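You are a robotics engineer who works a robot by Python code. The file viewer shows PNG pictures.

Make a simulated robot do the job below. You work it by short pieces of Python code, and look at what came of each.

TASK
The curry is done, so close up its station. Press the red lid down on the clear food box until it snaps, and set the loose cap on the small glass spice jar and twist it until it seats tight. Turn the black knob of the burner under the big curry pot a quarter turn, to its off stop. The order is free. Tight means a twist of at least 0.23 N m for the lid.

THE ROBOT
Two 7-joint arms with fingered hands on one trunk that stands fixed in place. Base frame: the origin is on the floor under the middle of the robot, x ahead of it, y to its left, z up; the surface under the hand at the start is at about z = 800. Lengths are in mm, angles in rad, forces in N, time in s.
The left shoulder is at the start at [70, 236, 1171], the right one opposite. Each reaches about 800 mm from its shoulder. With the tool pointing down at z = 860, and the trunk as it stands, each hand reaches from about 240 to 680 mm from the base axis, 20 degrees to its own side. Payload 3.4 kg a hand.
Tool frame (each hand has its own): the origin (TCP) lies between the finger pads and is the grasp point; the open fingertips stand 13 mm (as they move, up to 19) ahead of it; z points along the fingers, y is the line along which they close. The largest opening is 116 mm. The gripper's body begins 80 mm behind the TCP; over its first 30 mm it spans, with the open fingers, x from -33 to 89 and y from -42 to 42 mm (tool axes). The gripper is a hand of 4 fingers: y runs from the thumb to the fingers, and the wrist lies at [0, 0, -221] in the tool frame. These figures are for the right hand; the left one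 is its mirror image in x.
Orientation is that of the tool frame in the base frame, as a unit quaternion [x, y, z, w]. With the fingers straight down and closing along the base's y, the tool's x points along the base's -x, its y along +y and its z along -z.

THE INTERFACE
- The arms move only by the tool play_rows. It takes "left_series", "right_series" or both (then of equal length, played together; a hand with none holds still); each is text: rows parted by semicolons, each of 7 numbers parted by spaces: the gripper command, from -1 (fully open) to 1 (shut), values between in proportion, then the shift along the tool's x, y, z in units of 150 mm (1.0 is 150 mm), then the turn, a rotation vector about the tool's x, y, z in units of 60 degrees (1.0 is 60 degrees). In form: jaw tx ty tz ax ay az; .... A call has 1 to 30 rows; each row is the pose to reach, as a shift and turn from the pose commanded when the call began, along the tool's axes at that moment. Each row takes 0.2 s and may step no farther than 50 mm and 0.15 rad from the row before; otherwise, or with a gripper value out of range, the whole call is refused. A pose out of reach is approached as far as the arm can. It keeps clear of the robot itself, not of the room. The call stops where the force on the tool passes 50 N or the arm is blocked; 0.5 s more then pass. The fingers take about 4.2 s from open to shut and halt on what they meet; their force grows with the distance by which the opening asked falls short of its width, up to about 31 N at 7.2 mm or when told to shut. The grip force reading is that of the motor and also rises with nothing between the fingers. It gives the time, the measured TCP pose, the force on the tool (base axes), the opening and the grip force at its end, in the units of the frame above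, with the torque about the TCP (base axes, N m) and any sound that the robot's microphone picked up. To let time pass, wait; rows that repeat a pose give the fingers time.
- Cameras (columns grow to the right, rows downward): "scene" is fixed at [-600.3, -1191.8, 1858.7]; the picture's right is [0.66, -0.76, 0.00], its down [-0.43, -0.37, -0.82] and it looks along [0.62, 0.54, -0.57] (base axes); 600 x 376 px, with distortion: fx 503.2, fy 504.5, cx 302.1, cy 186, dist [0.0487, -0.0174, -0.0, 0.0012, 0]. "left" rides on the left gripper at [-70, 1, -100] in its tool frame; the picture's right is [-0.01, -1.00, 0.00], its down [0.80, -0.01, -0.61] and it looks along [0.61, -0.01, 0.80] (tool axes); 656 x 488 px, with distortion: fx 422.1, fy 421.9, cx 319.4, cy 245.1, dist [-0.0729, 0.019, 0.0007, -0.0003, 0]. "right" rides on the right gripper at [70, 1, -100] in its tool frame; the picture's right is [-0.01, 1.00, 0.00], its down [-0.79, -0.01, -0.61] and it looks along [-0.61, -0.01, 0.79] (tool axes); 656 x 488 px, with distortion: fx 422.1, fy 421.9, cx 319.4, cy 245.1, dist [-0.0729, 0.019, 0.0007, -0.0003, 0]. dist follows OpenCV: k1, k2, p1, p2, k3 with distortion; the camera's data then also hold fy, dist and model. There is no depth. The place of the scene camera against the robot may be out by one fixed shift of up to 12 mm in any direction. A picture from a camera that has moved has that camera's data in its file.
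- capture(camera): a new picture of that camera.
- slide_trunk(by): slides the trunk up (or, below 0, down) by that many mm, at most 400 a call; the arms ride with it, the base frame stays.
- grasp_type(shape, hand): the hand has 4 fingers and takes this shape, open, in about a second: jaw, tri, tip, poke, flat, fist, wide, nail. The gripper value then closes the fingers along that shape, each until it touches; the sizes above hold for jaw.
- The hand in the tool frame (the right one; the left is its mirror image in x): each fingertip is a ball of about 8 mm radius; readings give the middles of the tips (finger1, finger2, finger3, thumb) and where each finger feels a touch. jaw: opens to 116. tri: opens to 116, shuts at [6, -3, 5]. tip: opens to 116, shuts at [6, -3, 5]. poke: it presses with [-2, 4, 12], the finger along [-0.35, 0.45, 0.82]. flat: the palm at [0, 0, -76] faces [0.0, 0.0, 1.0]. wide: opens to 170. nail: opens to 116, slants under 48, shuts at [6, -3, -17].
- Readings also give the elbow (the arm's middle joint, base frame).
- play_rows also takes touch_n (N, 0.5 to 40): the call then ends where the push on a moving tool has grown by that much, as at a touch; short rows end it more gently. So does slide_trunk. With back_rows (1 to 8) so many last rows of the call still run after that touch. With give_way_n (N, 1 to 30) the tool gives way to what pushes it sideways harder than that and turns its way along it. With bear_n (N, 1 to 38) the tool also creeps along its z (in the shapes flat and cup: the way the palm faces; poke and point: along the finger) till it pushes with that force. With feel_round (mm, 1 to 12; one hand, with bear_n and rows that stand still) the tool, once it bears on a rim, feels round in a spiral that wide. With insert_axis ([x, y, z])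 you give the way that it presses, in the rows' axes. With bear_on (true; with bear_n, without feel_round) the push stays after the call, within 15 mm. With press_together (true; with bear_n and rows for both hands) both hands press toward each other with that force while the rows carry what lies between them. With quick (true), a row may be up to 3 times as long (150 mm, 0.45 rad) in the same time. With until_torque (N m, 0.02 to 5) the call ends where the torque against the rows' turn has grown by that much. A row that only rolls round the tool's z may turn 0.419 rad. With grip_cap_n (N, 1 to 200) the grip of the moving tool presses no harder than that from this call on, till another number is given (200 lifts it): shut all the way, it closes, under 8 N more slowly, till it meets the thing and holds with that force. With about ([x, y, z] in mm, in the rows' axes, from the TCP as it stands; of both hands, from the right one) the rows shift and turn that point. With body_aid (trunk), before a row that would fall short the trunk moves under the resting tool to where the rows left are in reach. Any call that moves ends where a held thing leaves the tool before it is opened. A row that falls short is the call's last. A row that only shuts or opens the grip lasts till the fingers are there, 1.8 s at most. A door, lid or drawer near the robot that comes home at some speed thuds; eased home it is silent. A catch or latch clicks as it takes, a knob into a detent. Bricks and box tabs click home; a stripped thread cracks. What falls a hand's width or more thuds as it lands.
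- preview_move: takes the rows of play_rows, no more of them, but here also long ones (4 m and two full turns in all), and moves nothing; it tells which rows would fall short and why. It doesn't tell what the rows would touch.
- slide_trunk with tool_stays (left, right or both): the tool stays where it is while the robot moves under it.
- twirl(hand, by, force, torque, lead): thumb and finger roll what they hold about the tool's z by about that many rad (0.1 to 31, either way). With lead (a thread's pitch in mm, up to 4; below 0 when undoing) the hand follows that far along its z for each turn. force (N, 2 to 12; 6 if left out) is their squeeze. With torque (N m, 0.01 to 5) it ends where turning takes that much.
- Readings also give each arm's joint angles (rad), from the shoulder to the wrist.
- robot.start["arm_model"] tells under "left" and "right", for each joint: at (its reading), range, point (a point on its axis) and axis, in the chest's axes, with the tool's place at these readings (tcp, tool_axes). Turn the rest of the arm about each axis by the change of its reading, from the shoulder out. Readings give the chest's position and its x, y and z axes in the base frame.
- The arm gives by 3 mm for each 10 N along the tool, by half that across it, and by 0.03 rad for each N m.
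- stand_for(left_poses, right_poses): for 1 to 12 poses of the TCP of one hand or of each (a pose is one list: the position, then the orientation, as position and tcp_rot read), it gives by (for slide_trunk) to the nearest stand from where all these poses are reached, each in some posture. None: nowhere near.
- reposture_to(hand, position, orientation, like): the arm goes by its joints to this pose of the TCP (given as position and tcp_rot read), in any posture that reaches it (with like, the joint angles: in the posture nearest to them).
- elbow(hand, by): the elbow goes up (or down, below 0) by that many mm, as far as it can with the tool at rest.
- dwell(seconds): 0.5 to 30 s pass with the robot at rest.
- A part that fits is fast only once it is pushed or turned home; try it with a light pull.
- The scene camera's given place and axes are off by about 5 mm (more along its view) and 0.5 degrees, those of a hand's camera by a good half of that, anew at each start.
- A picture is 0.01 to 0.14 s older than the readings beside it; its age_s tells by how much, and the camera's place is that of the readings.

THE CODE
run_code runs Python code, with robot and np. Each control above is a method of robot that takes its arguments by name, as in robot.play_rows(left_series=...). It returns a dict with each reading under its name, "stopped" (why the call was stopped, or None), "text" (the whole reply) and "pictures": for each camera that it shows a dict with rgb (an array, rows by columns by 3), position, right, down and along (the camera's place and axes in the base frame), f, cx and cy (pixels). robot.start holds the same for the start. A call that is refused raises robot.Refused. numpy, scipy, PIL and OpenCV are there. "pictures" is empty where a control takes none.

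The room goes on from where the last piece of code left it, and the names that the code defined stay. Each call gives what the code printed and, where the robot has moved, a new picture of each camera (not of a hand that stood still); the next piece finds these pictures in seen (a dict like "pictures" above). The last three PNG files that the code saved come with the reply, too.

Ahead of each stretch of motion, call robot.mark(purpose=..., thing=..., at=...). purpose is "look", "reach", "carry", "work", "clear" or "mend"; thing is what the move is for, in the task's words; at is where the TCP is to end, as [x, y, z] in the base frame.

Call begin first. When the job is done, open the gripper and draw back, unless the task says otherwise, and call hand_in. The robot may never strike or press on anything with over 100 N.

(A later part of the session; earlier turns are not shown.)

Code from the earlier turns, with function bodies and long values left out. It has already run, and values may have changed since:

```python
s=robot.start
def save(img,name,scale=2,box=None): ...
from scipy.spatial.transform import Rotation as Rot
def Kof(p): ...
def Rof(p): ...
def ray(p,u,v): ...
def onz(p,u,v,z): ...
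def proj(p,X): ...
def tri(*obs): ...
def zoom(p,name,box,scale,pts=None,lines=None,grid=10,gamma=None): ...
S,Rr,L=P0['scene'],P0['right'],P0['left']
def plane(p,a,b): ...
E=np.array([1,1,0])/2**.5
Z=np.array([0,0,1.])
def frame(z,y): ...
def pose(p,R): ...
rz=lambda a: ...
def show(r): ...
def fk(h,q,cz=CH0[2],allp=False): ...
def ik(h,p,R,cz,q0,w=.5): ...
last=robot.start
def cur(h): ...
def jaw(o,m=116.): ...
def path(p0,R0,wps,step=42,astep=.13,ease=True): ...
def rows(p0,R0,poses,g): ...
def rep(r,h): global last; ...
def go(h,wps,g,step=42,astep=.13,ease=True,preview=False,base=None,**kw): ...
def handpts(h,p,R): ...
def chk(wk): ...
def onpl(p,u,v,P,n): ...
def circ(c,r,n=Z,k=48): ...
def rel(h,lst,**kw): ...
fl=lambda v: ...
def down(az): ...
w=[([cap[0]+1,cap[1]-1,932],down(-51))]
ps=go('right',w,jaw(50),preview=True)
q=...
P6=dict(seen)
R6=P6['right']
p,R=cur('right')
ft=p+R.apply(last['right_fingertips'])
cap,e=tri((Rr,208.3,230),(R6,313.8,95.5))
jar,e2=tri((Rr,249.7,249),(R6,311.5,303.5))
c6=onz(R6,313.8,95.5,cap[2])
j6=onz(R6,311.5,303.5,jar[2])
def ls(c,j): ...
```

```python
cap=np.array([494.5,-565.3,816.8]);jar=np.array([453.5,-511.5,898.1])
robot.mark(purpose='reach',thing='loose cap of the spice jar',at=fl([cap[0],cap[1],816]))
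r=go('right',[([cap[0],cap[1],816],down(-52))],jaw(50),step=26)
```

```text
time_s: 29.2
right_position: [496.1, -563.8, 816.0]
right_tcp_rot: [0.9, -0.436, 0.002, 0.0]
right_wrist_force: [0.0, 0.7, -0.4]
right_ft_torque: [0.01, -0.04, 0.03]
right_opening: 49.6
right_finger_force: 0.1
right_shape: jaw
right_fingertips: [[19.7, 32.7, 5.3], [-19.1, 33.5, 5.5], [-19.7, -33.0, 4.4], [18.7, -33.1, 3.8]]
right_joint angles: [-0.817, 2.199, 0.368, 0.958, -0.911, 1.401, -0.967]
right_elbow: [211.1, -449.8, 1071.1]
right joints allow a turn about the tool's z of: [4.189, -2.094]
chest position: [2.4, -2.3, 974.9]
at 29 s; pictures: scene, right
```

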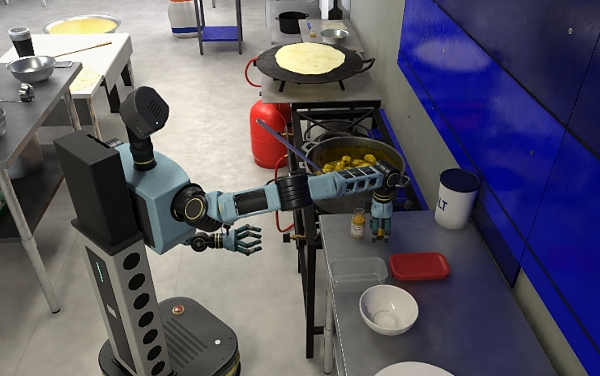

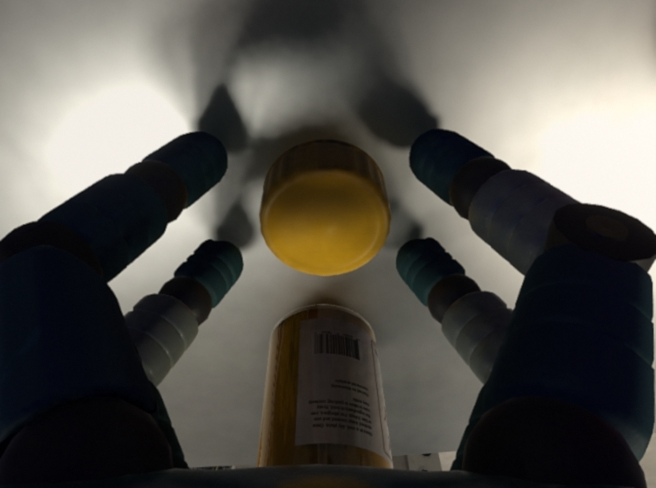

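```python
P7=dict(seen);R7=P7['right']
def cor(p,du=1,dv=3):
    q=dict(p);q['cx']=p['cx']-du;q['cy']=p['cy']-dv;return q
zoom(cor(R7),'a.png',(245,125,405,340),5,gamma=.5,grid=20,lines=[circ(cap-1*Z,18.8),circ([cap[0],cap[1],799.5],18.8),circ([jar[0],jar[1],801],21)])
```

```text
at 29 s; pictures: a.png
```

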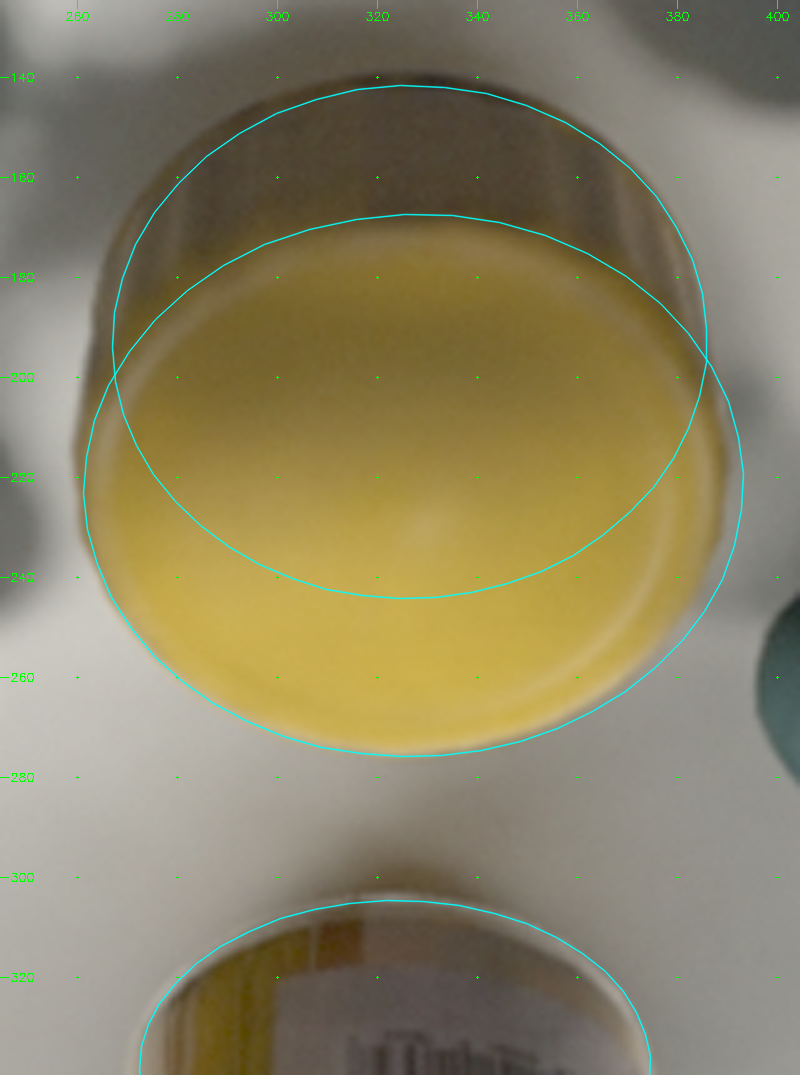

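```python
r=rel('right',[(jaw(42),[0,1.5,1]),(1,[0,1.5,1]),(1,[0,1.5,1])],grip_cap_n=12)
```

```text
time_s: 31.2
right_position: [495.2, -565.5, 815.6]
right_tcp_rot: [0.9, -0.436, 0.002, 0.0]
right_wrist_force: [0.9, 0.0, 0.4]
right_mean force: [0.03, 0.23, 0.06]
right_ft_torque: [-0.01, 0.02, -0.03]
right_opening: 17.9
right_finger_force: 8.8
right_shape: jaw
right_fingertips: [[18.9, 18.3, 3.4], [-19.5, 17.9, 4.0], [-18.7, -16.0, 3.6], [19.2, -15.0, 3.9]]
right_touch: [[13.9, 13.6, 3.9], [-14.6, 14.0, 3.8], [-13.4, -12.7, 4.0], [15.5, -11.1, 4.1]]
right_joint angles: [-0.815, 2.196, 0.365, 0.962, -0.913, 1.4, -0.969]
right_elbow: [209.7, -452.5, 1068.5]
right joints allow a turn about the tool's z of: [4.189, -2.094]
chest position: [2.4, -2.2, 974.9]
at 31 s; pictures: scene, right
```

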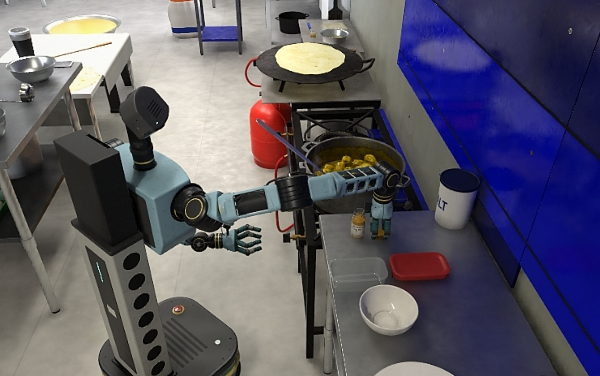

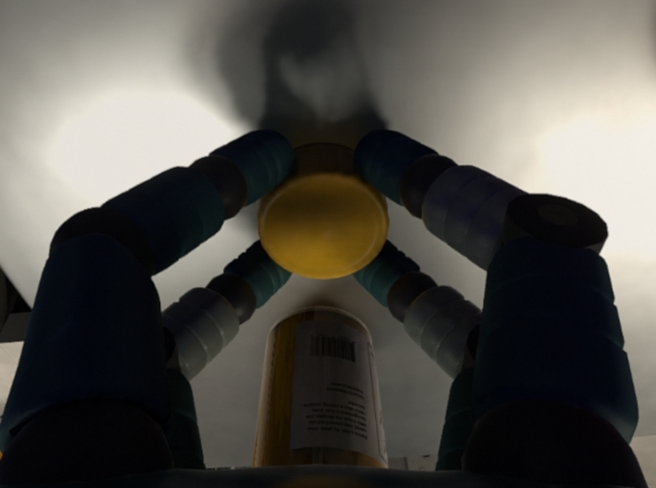

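```python
P8=dict(seen)
co=np.array([.2,1.2,0])
Rj=down(45);pj=np.array([jar[0],jar[1],926])-Rj.apply(co)
p,R=cur('right')
w=[([p[0],p[1],880],down(-52)),([488,-557,932],down(-25)),([464,-525,936],down(15)),(pj,Rj)]
ps=go('right',w,1,step=25,preview=True)
robot.mark(purpose='carry',thing='loose cap of the spice jar',at=fl([pj[0],pj[1],906]))
r=go('right',w,1,step=25)
print(pj)
```

```text
16 rows: every row is in reach
right fingertips at the last pose, as now bent (base frame): [[478.0, -510.0, 921.0], [451.0, -537.0, 921.0], [427.0, -513.0, 921.0], [455.0, -487.0, 921.0]]
time_s: 35.3
right_position: [450.9, -509.6, 925.5]
right_tcp_rot: [0.924, 0.381, 0.001, -0.003]
right_wrist_force: [1.2, 0.2, 0.2]
right_ft_torque: [0.01, 0.0, 0.0]
right_opening: 18.0
right_finger_force: 8.6
right_shape: jaw
right_fingertips: [[18.4, 16.5, 4.1], [-19.1, 16.5, 4.7], [-18.7, -16.0, 3.6], [17.8, -14.8, 3.6]]
right_touch: [[13.9, 14.3, 3.5], [-15.2, 13.2, 3.7], [-14.1, -12.1, 4.2], [14.8, -11.1, 4.0]]
right_joint angles: [-0.431, 2.072, 0.489, 1.264, -1.133, 1.707, -2.403]
right_elbow: [150.7, -465.2, 1095.2]
right joints allow a turn about the tool's z of: [5.585, -0.524]
chest position: [2.2, -2.2, 974.9]
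[ 452.51  -510.793  926.   ]
at 35 s; pictures: scene, right
```

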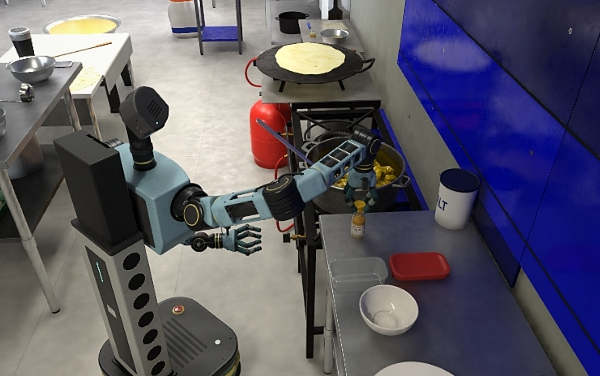

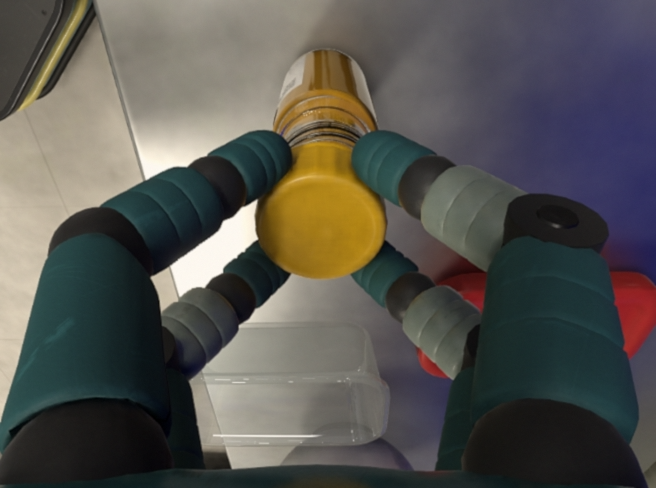

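```python
P9=dict(seen);R9=P9['right'];p,R=cur('right')
co=np.array([-.4,.3,0])
zoom(cor(R9,2,3),'a.png',(245,40,405,290),5,gamma=.8,grid=20,lines=[circ(p+R.apply(co+[0,0,1]),18.8),circ(p+R.apply(co+[0,0,17]),18.8),circ([jar[0],jar[1],801],21),circ(jar,16),circ([jar[0],jar[1],868],21.5)])
print(R.inv().apply(jar-p))
```

```text
[ 0.392  3.312 27.386]
at 35 s; pictures: a.png
```

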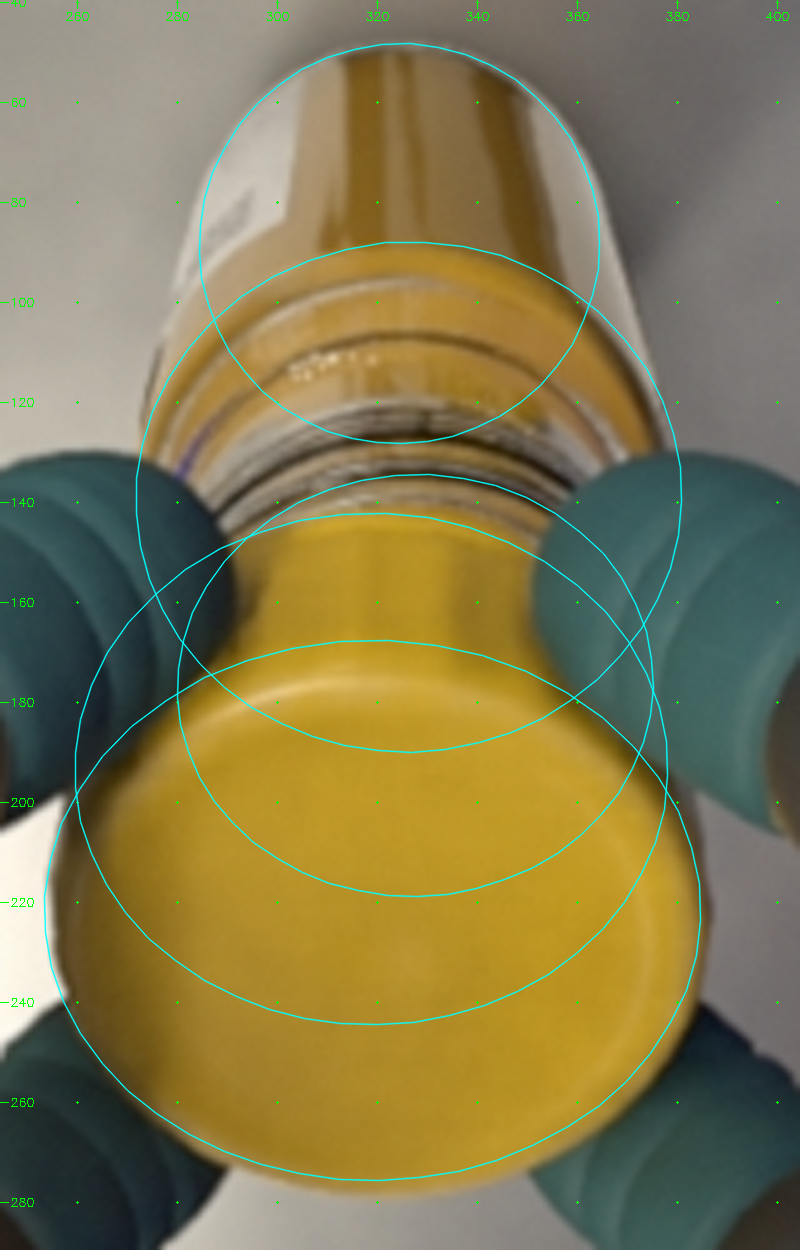

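```python
r=rel('right',[(1,[.7,2.4,z]) for z in(3,7,10,12,14,16,18,20,22,24,26,28)],touch_n=3)
```

```text
time_s: 37.0
right_position: [454.2, -512.3, 913.4]
right_tcp_rot: [0.925, 0.381, 0.002, -0.002]
right_wrist_force: [-0.6, 0.1, 0.9]
right_ft_torque: [0.03, -0.02, -0.03]
right_opening: 18.8
right_finger_force: 11.0
right_shape: jaw
right_fingertips: [[18.4, 16.5, 4.1], [-19.1, 16.5, 4.7], [-19.4, -14.7, 3.8], [19.2, -14.0, 3.9]]
right_touch: [[14.2, 14.3, 3.9], [-16.0, 14.3, 3.8], [-13.5, -12.0, 4.6], [14.9, -10.0, 3.8]]
right_joint angles: [-0.44, 2.061, 0.478, 1.281, -1.141, 1.679, -2.398]
right_elbow: [150.6, -473.5, 1090.9]
right joints allow a turn about the tool's z of: [5.585, -0.524]
chest position: [2.1, -2.1, 974.9]
stopped in row 6 (right hand): the force on the tool changed by as much as was asked; the commanded pose now lies on the row's line, as far along as the tool got
at 37 s; pictures: scene, right
```

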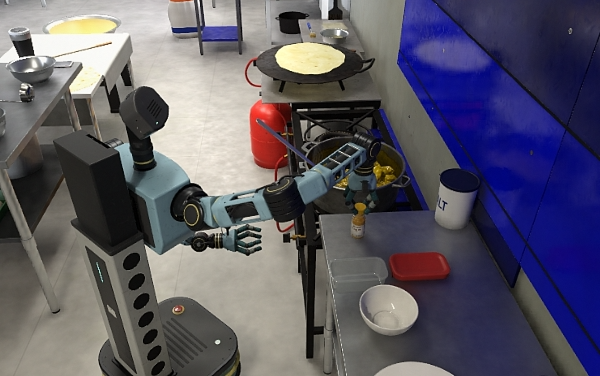

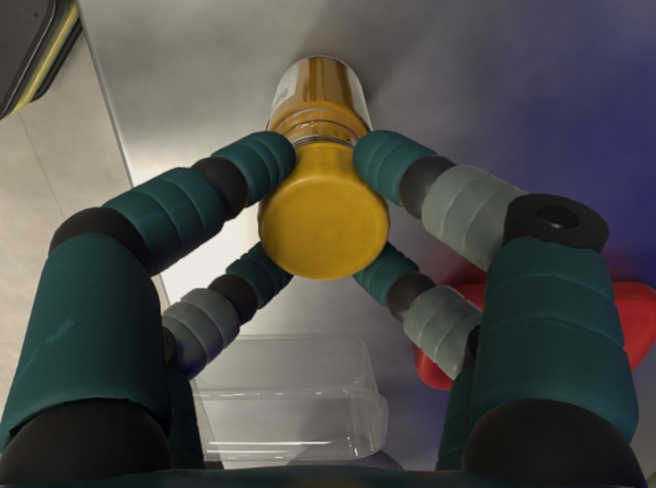

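```python
P10=dict(seen);R10=P10['right'];p,R=cur('right')
co=np.array([-.4,1.4,0])
zoom(cor(R10,2,3),'a.png',(245,40,405,290),5,gamma=.8,grid=20,lines=[circ(p+R.apply(co+[0,0,0]),18.6),circ(p+R.apply(co+[0,0,17]),18.8),circ([jar[0],jar[1],801],21),circ([jar[0],jar[1],868],21.5)])
zoom(R10,'b.png',(255,50,385,160),8,gamma=.8,grid=10)
print(R.inv().apply(jar-p))
```

```text
[-0.013 -1.028 15.302]
at 37 s; pictures: a.png, b.png
```

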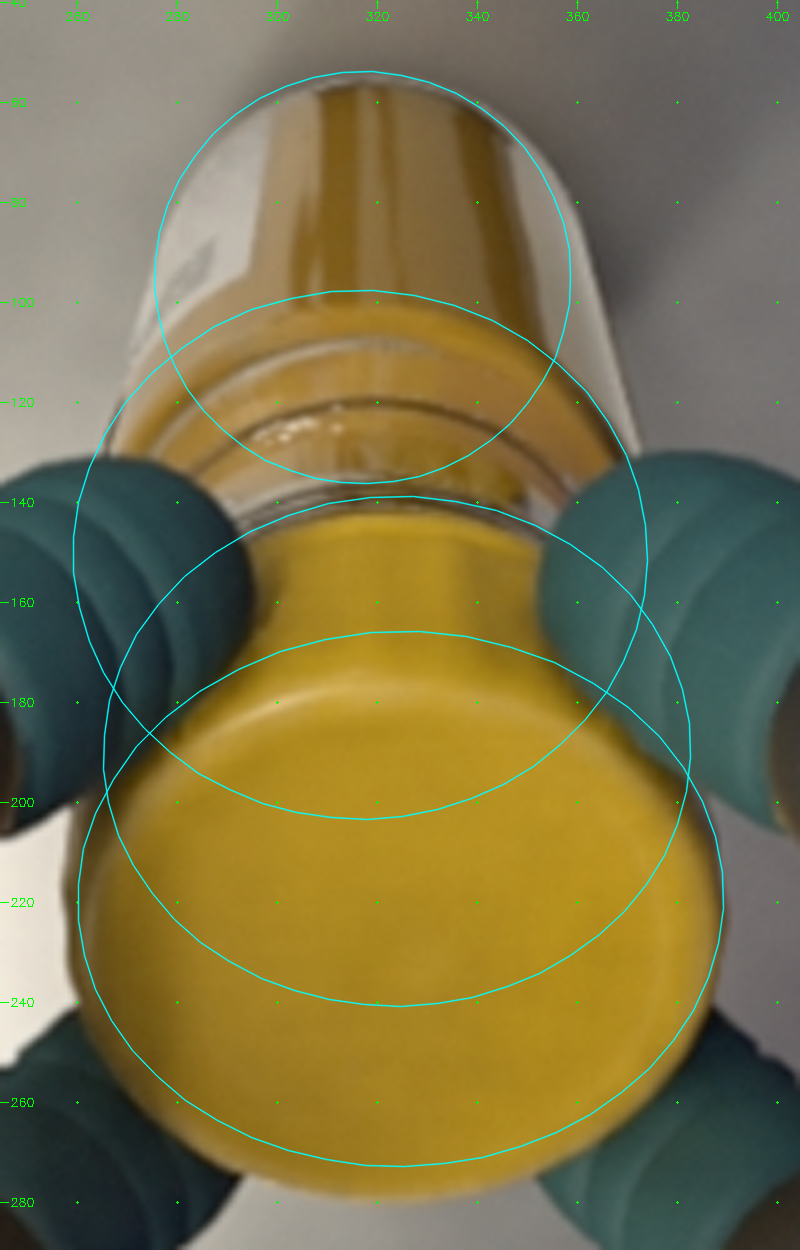

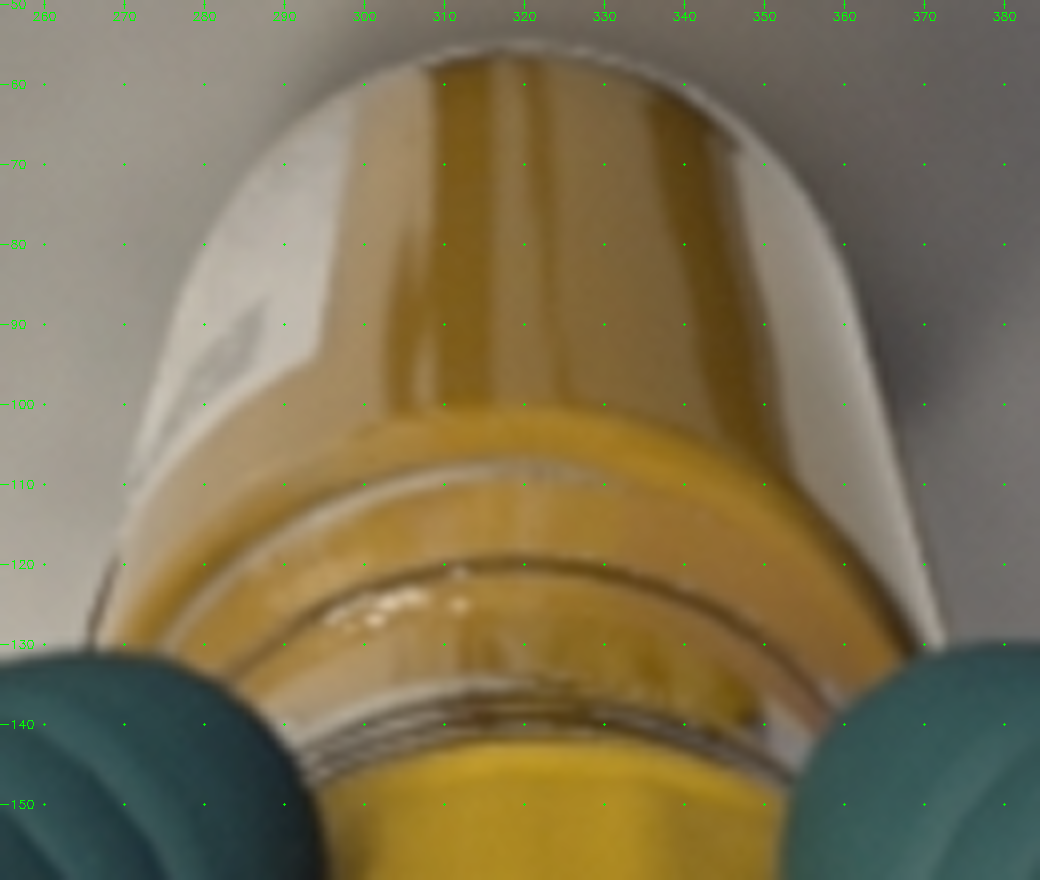

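```python
r=rel('right',[(1,[.4,-1.4,z]) for z in(-.5,0,1,2,3,4,5,6.5,8,9.5,11,12.5,14)],touch_n=5)
p,R=cur('right');print(R.inv().apply(jar-p))
```

```text
time_s: 39.2
right_position: [453.5, -509.5, 913.3]
right_tcp_rot: [0.925, 0.381, 0.002, -0.002]
right_wrist_force: [0.3, 0.5, 3.4]
right_ft_torque: [0.05, 0.03, 0.0]
right_opening: 18.4
right_finger_force: 11.8
right_shape: jaw
right_fingertips: [[18.4, 16.5, 4.1], [-19.1, 16.5, 4.7], [-19.4, -14.7, 3.8], [19.2, -14.0, 3.9]]
right_touch: [[14.0, 13.5, 4.5], [-14.6, 13.4, 3.5], [-13.3, -12.2, 3.8], [15.6, -9.9, 4.4]]
right_joint angles: [-0.438, 2.059, 0.476, 1.285, -1.14, 1.677, -2.395]
right_elbow: [150.6, -473.5, 1090.9]
right joints allow a turn about the tool's z of: [5.585, -0.524]
chest position: [1.4, -1.3, 974.9]
stopped in row 8 (right hand): the force on the tool changed by as much as was asked; the commanded pose now lies on the row's line, as far along as the tool got
[-1.488  1.453 15.189]
at 39 s; pictures: scene
```

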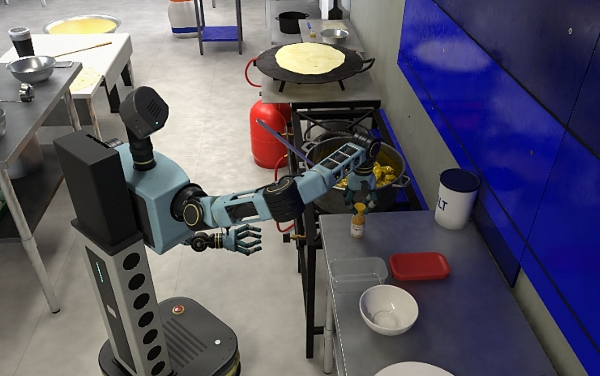

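```python
R11=robot.capture(camera='right')['pictures']['right']
zoom(cor(R11,2,3),'a.png',(245,40,405,290),5,gamma=.8,grid=20,lines=[circ(p+R.apply(co+[0,0,-1.5]),18.6),circ(p+R.apply(co+[0,0,16]),18.8),circ([jar[0],jar[1],801],21),circ([jar[0],jar[1],868],21.5)])
zoom(R11,'b.png',(255,50,385,160),8,gamma=.8,grid=10)
def avg(cam,n=6):
    ps=[robot.capture(camera=cam)['pictures'][cam] for i in range(n)];q=dict(ps[0]);q['rgb']=np.mean([x['rgb'] for x in ps],0).astype(np.uint8);return q
S11=avg('scene',3)
a=np.hstack([S['rgb'][190:245,340:380],S11['rgb'][190:245,340:380]]);save((255*(a/255.)**.7).astype(np.uint8),'c.png',14)
```

```text
at 39 s; pictures: a.png, b.png, c.png
```

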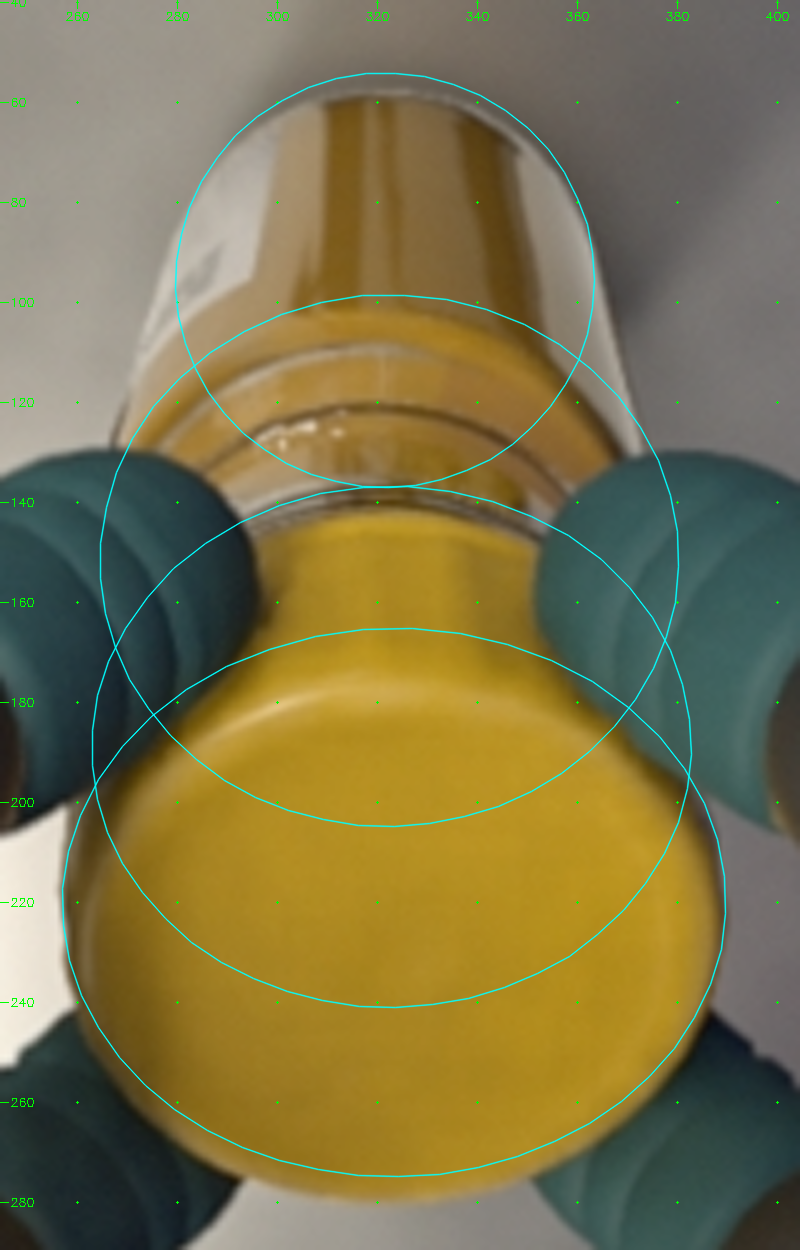

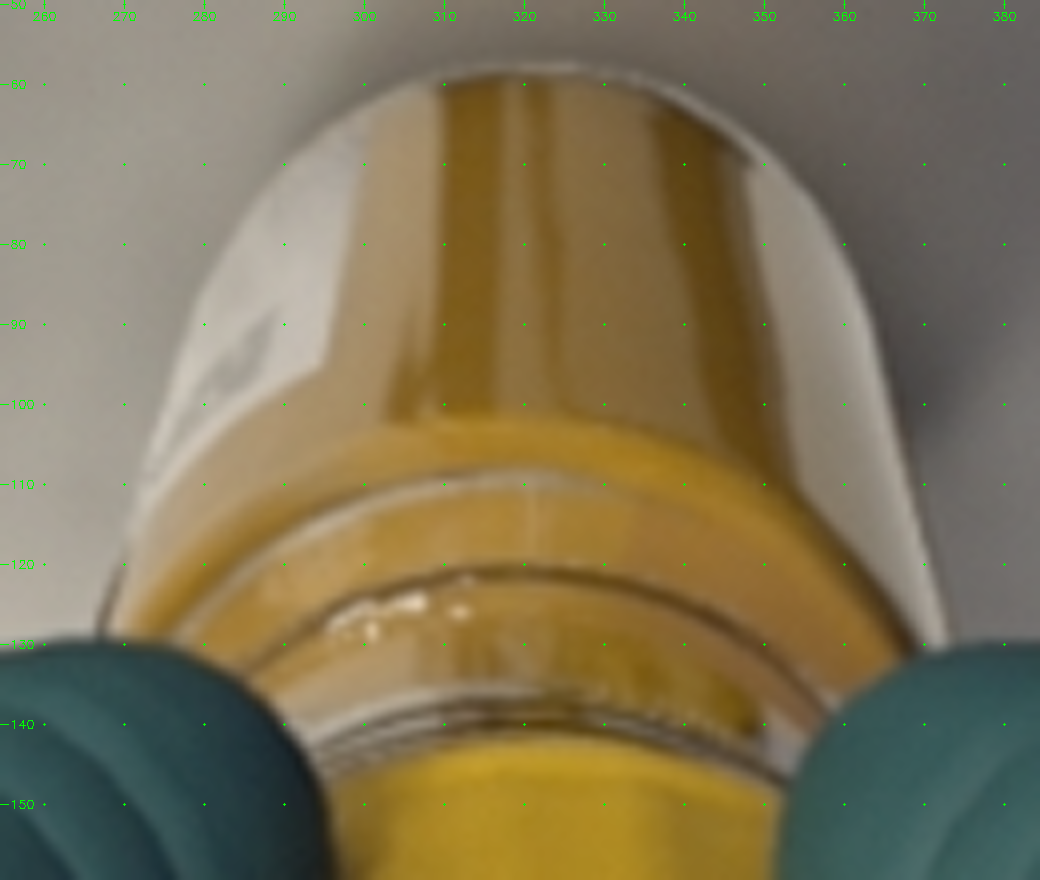

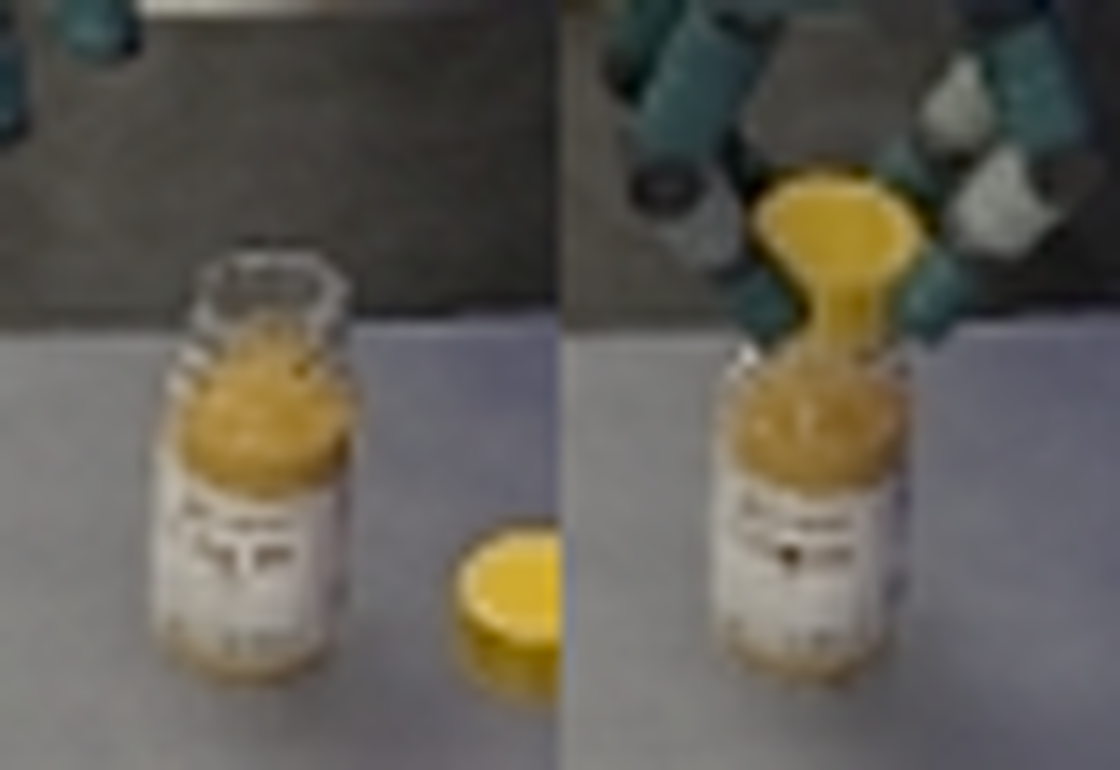

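```python
# fixed camera mount in the tool frame
def toolcam(pic,du=2,dv=3):
    q=cor(pic,du,dv);M=Rot.from_quat(s['right_tcp_rot']).inv()
    q['position']=np.array([70,.7,-99.6]);q['right']=np.array([-.0066,1,-.002]);q['along']=np.array([-.607,-.0056,.7947]);q['down']=np.cross(q['along'],q['right']);return q
for nm,pic,qq in[('R0',Rr,s['right_tcp_rot']),('R6',R6,[0.902,-0.433,-0.002,0.001]),('R7',R7,[0.9,-0.436,0.002,0]),('R9',R9,[0.924,0.381,0.001,-0.003]),('R10',R10,[0.925,0.381,0.002,-0.002]),('R11',R11,[0.925,0.381,0.002,-0.002])]:
    M=Rot.from_quat(qq).inv();print(nm,M.apply(pic['right']),M.apply(pic['along']),'down in tool',M.apply(-Z),pic['position'])
for dv in(0,3):
    T=toolcam(R10,2,dv)
    for zb in(15,16,17):
        print(dv,zb,'cap near bottom edge',onz(T,323,142.3,zb)[0]-18.8,'cap far top',onz(T,323.7,279.3,zb-17.5)[0]+18.3,'cap y',onz(T,323.7,224,zb-16)[1],'w',(onz(T,390,224,zb-16)-onz(T,257,224,zb-16))[1],
          '\n    jar base x',onz(T,319,55.3,zb+97)[0]-20.8,'y',onz(T,318.8,128,zb+35)[1],'w',(onz(T,372.5,128,zb+42)-onz(T,265,128,zb+42))[1])
```

```text
R0 [-0.011  1.    -0.001] [-0.607 -0.006  0.795] down in tool [-0.002 -0.     1.   ] [ 266.6 -460.4 1136.4]
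R6 [-0.009  1.     0.002] [-0.607 -0.007  0.795] down in tool [ 0.003 -0.004  1.   ] [ 536.8 -622.4 1032.8]
R7 [-0.011  1.     0.   ] [-0.607 -0.007  0.795] down in tool [-0.004  0.002  1.   ] [ 538.7 -618.7  914.6]
R9 [-0.011  1.    -0.002] [-0.606 -0.005  0.795] down in tool [-0.004  0.005  1.   ] [ 500.5 -461.5 1023.9]
R10 [-0.009  1.    -0.   ] [-0.606 -0.005  0.795] down in tool [-0.005  0.002  1.   ] [ 503.1 -464.  1013.7]
R11 [-0.01   1.     0.001] [-0.606 -0.007  0.795] down in tool [-0.005  0.002  1.   ] [ 501.7 -462.7 1012.3]
0 15 cap near bottom edge 1.084563657602697 cap far top 0.8269958585413697 cap y 1.8536810495037725 w 37.734522819128685 
    jar base x 1.0497885039636508 y 0.6323586346021646 w 41.65069442969462
0 16 cap near bottom edge 0.6472561851559568 cap far top -0.07385897298754784 cap y 1.865381668667097 w 38.117225890316604 
    jar base x 0.8222355195778412 y 0.6319064864377406 w 41.91666310421374
0 17 cap near bottom edge 0.20994871270920967 cap far top -0.9747138045164796 cap y 1.8770822878304212 w 38.49992896150452 
    jar base x 0.5946825351920388 y 0.6314543382733165 w 42.18263177873287
3 15 cap near bottom edge 0.15193978693085697 cap far top -0.4243575579502128 cap y 1.8541032040363223 w 37.9312634976357 
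    jar base x -0.3237743195096563 y 0.62442520045917 w 41.8293137863253
3 16 cap near bottom edge -0.2935057646666088 cap far top -1.3380996543245764 cap y 1.865808104685778 w 38.31596191039063 
    jar base x -0.5578186215867369 y 0.6239200213178543 w 42.09642306976289
3 17 cap near bottom edge -0.7389513162640675 cap far top -2.25184175069894 cap y 1.8775130053352336 w 38.700660323145556 
    jar base x -0.7918629236638104 y 0.6234148421765386 w 42.36353235320047
at 39 s; pictures: none, as the robot has not moved
```

```python
r=rel('right',[(1,[0,0,-3]),(1,[-.6,-1,-3.5])])
R12=robot.capture(camera='right')['pictures']['right']
def capoff(pic,ub,vb,zb):
    T=toolcam(pic,2,1.5);print('jar',onz(T,ub,vb,zb+113)-[20.8,0,0])
zoom(R12,'b.png',(255,50,385,160),8,gamma=.8,grid=10)
zoom(R12,'a.png',(245,160,400,290),6,gamma=.8,grid=10)
```

```text
time_s: 40.3
right_position: [452.0, -510.9, 914.6]
right_tcp_rot: [0.925, 0.381, 0.002, -0.001]
right_wrist_force: [0.2, 0.3, -0.4]
right_ft_torque: [-0.01, -0.03, 0.02]
right_opening: 18.9
right_finger_force: 8.3
right_shape: jaw
right_fingertips: [[18.4, 16.5, 4.1], [-19.1, 16.5, 4.7], [-19.1, -16.8, 4.5], [19.2, -14.0, 3.9]]
right_touch: [[14.4, 14.1, 3.8], [-15.4, 13.6, 3.3], [-13.7, -13.5, 3.6], [15.3, -11.4, 3.4]]
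right_joint angles: [-0.429, 2.058, 0.475, 1.29, -1.143, 1.682, -2.391]
right_elbow: [152.5, -473.0, 1091.9]
right joints allow a turn about the tool's z of: [5.585, -0.524]
chest position: [1.8, -1.6, 974.9]
at 40 s; pictures: scene, b.png, a.png
```

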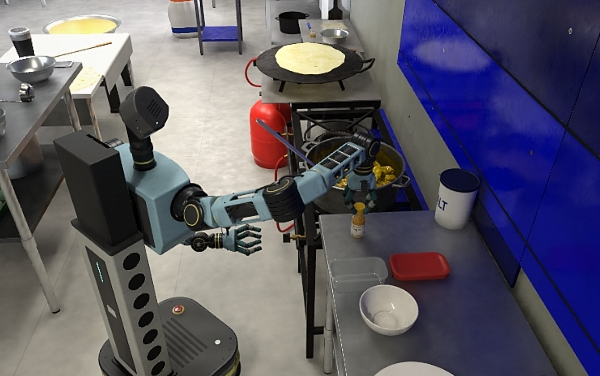

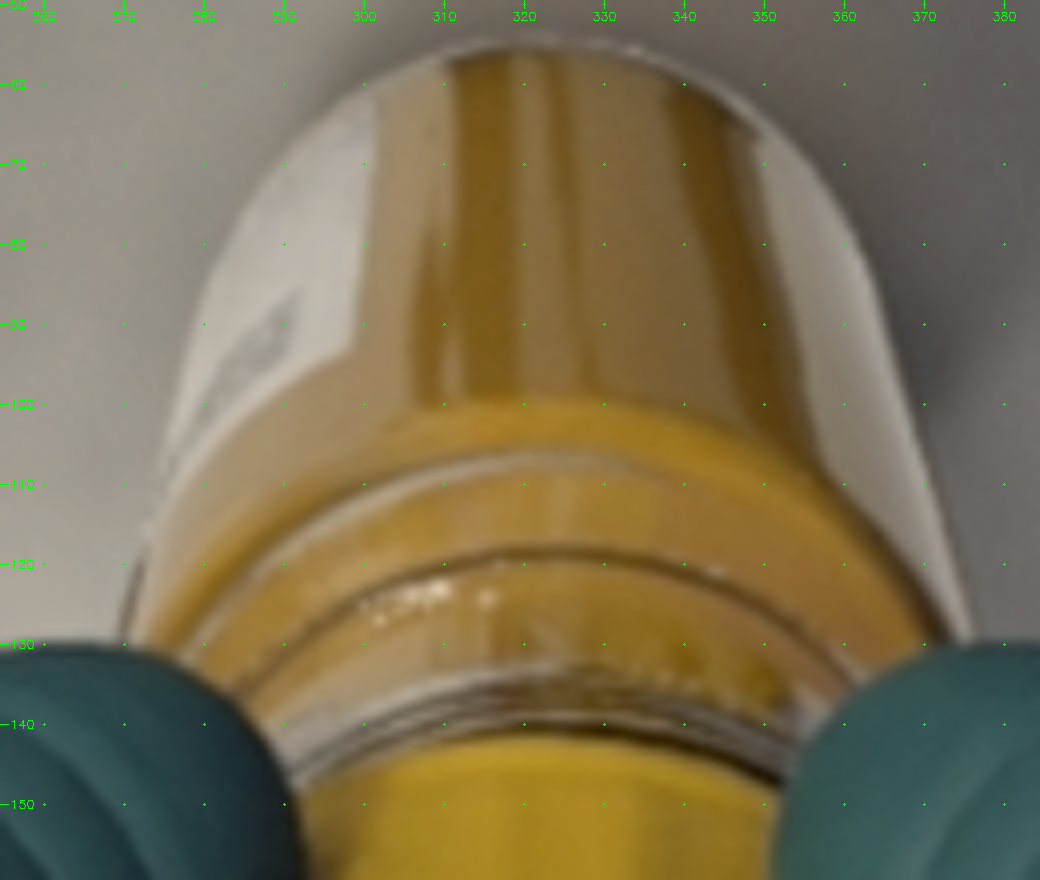

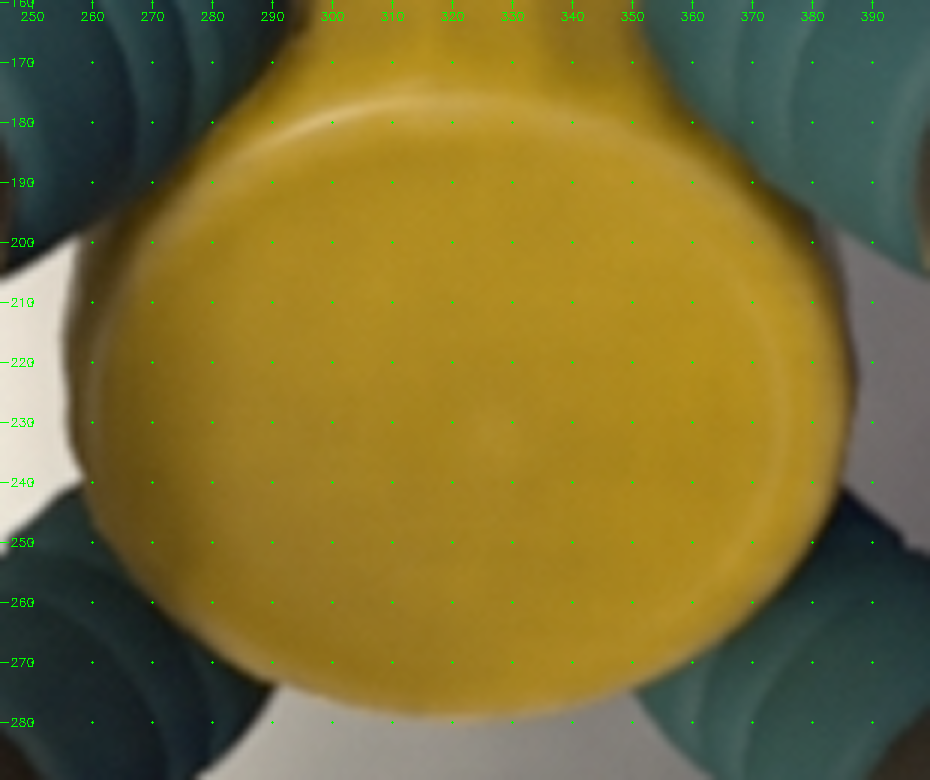

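```python
r=rel('right',[(1,[.3,.1,z]) for z in(1,2,3,4,5.5,7,8.5,10,11.5,13,14.5,16,17.5)],touch_n=5)
R13=robot.capture(camera='right')['pictures']['right']
zoom(R13,'b.png',(255,50,385,160),8,gamma=.8,grid=10)
```

```text
time_s: 42.3
right_position: [452.3, -508.9, 914.1]
right_tcp_rot: [0.925, 0.381, 0.002, 0.0]
right_wrist_force: [-0.2, 0.5, 1.5]
right_ft_torque: [-0.01, -0.03, 0.01]
right_opening: 18.8
right_finger_force: 12.2
right_shape: jaw
right_fingertips: [[19.3, 15.7, 2.7], [-19.2, 16.5, 3.0], [-19.1, -16.8, 4.5], [19.2, -14.0, 3.9]]
right_touch: [[14.8, 12.9, 3.9], [-14.6, 13.2, 2.6], [-14.1, -13.3, 3.9], [15.4, -11.1, 4.0]]
right_joint angles: [-0.429, 2.058, 0.473, 1.293, -1.143, 1.677, -2.389]
right_elbow: [152.5, -473.0, 1091.9]
right joints allow a turn about the tool's z of: [5.585, -0.524]
chest position: [1.6, -1.4, 974.9]
stopped in row 7 (right hand): the force on the tool changed by as much as was asked; the commanded pose now lies on the row's line, as far along as the tool got
at 42 s; pictures: scene, b.png
```

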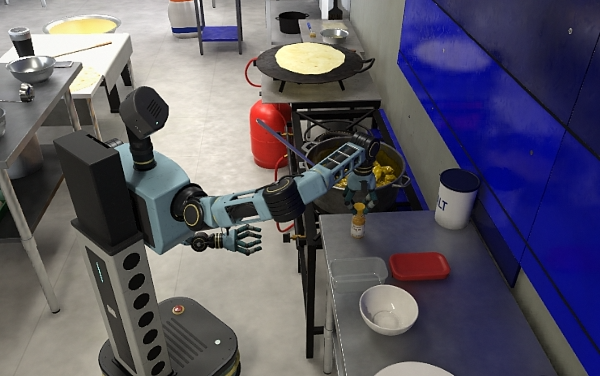

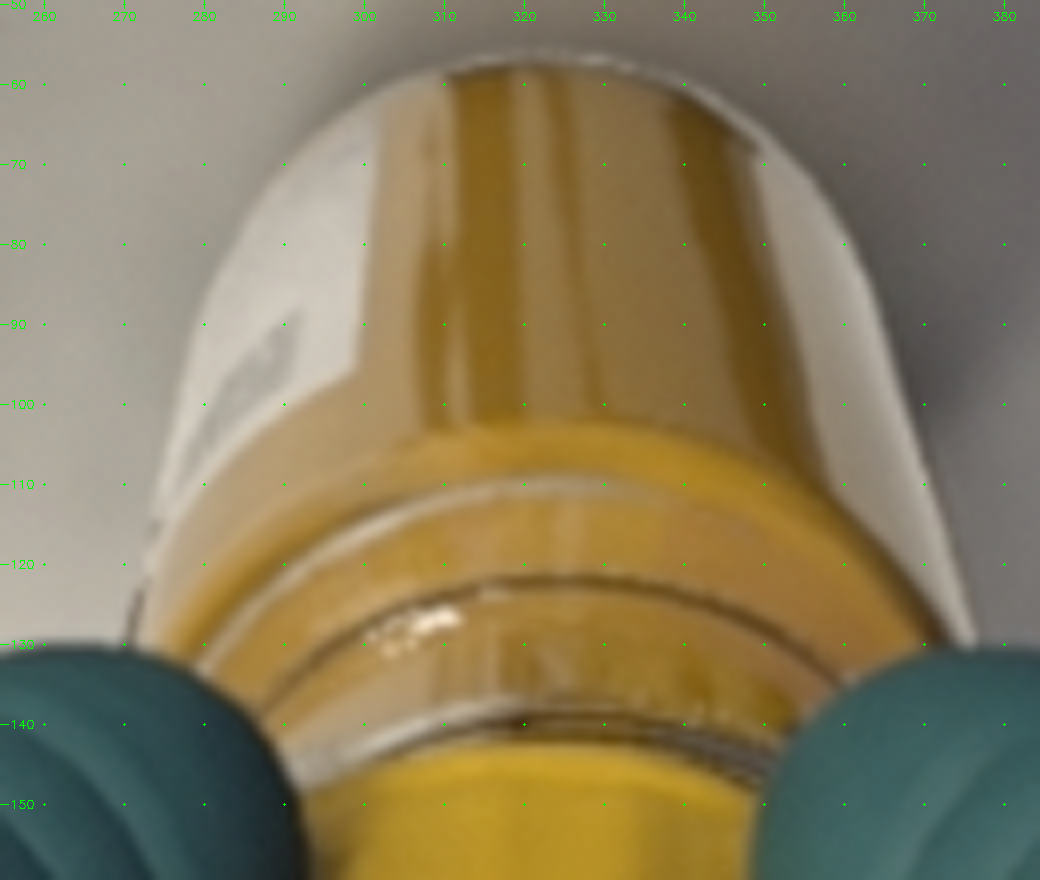

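```python
r=rel('right',[(1,[0,0,0])]*3,bear_n=8,feel_round=3,grip_cap_n=24)
R14=robot.capture(camera='right')['pictures']['right']
zoom(R14,'b.png',(245,40,405,290),5,gamma=.8,grid=10)
```

```text
time_s: 49.8
right_position: [456.2, -507.3, 901.5]
right_tcp_rot: [0.924, 0.383, 0.012, 0.007]
right_wrist_force: [0.2, -1.1, 2.7]
right_mean force: [0.31, -0.56, 4.34]
right_ft_torque: [0.0, 0.04, -0.02]
right_opening: 18.9
right_finger_force: 23.7
right_shape: jaw
right_fingertips: [[19.3, 15.8, 4.6], [-19.2, 16.5, 3.0], [-19.6, -13.8, 2.9], [18.9, -12.3, 3.1]]
right_touch: [[15.4, 12.8, 3.5], [-14.8, 12.6, 2.8], [-14.3, -11.9, 3.0], [15.9, -9.7, 2.7]]
right_joint angles: [-0.412, 2.032, 0.452, 1.346, -1.166, 1.63, -2.367]
right_elbow: [149.4, -476.5, 1085.7]
right joints allow a turn about the tool's z of: [5.585, -0.524]
the right tool went since the first touch: [2.7, 1.7, -11.2]
chest position: [1.5, -1.5, 974.8]
stopped in row 3 (right hand): it sank and bears again, or is held from two sides; the commanded pose is now the measured one
at 50 s; pictures: scene, right, b.png
```

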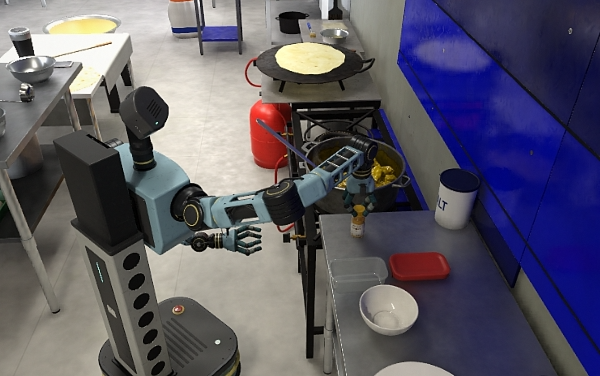

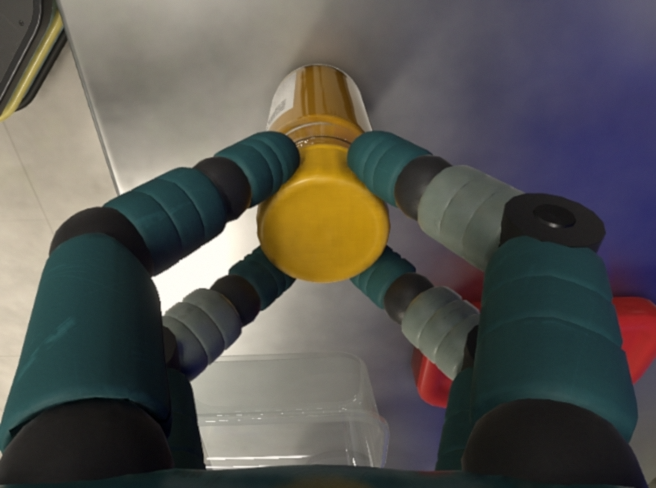

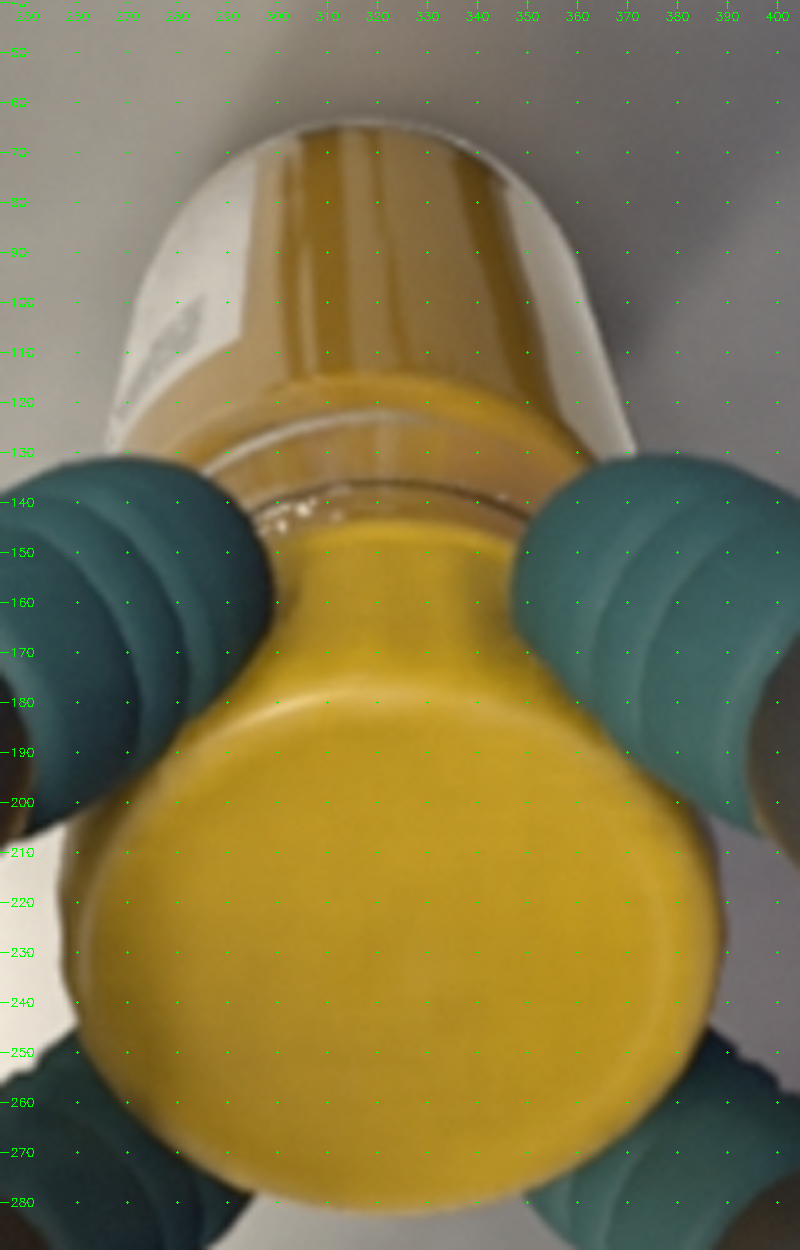

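```python
p,R=cur('right')
print('tool z',R.apply([0,0,1]))
for nm,pic,uv in[('R9',R9,(325,48.3)),('R10',R10,(319,55.3)),('R11',R11,(320.3,57.5)),('R12',R12,(322,54.3)),('R13',R13,(322,56)),('R14',R14,(317.7,63.3))]:
    print(nm,onz(cor(pic,2,1.5),*uv,801)-20.8*E)
print('cap centre',p+R.apply([0,1.6,8]))
S14=avg('scene',3)
a=np.hstack([S['rgb'][190:245,340:380],S14['rgb'][190:245,340:380]]);save((255*(a/255.)**.7).astype(np.uint8),'c.png',14)
```

```text
tool z [ 0.028 -0.004 -1.   ]
R9 [ 454.416 -511.166  801.   ]
R10 [ 454.499 -512.217  801.   ]
R11 [ 452.74  -511.679  801.   ]
R12 [ 453.158 -510.988  801.   ]
R13 [ 453.858 -510.999  801.   ]
R14 [ 457.556 -508.676  801.   ]
cap centre [ 457.552 -508.461  893.538]
at 50 s; pictures: c.png
```

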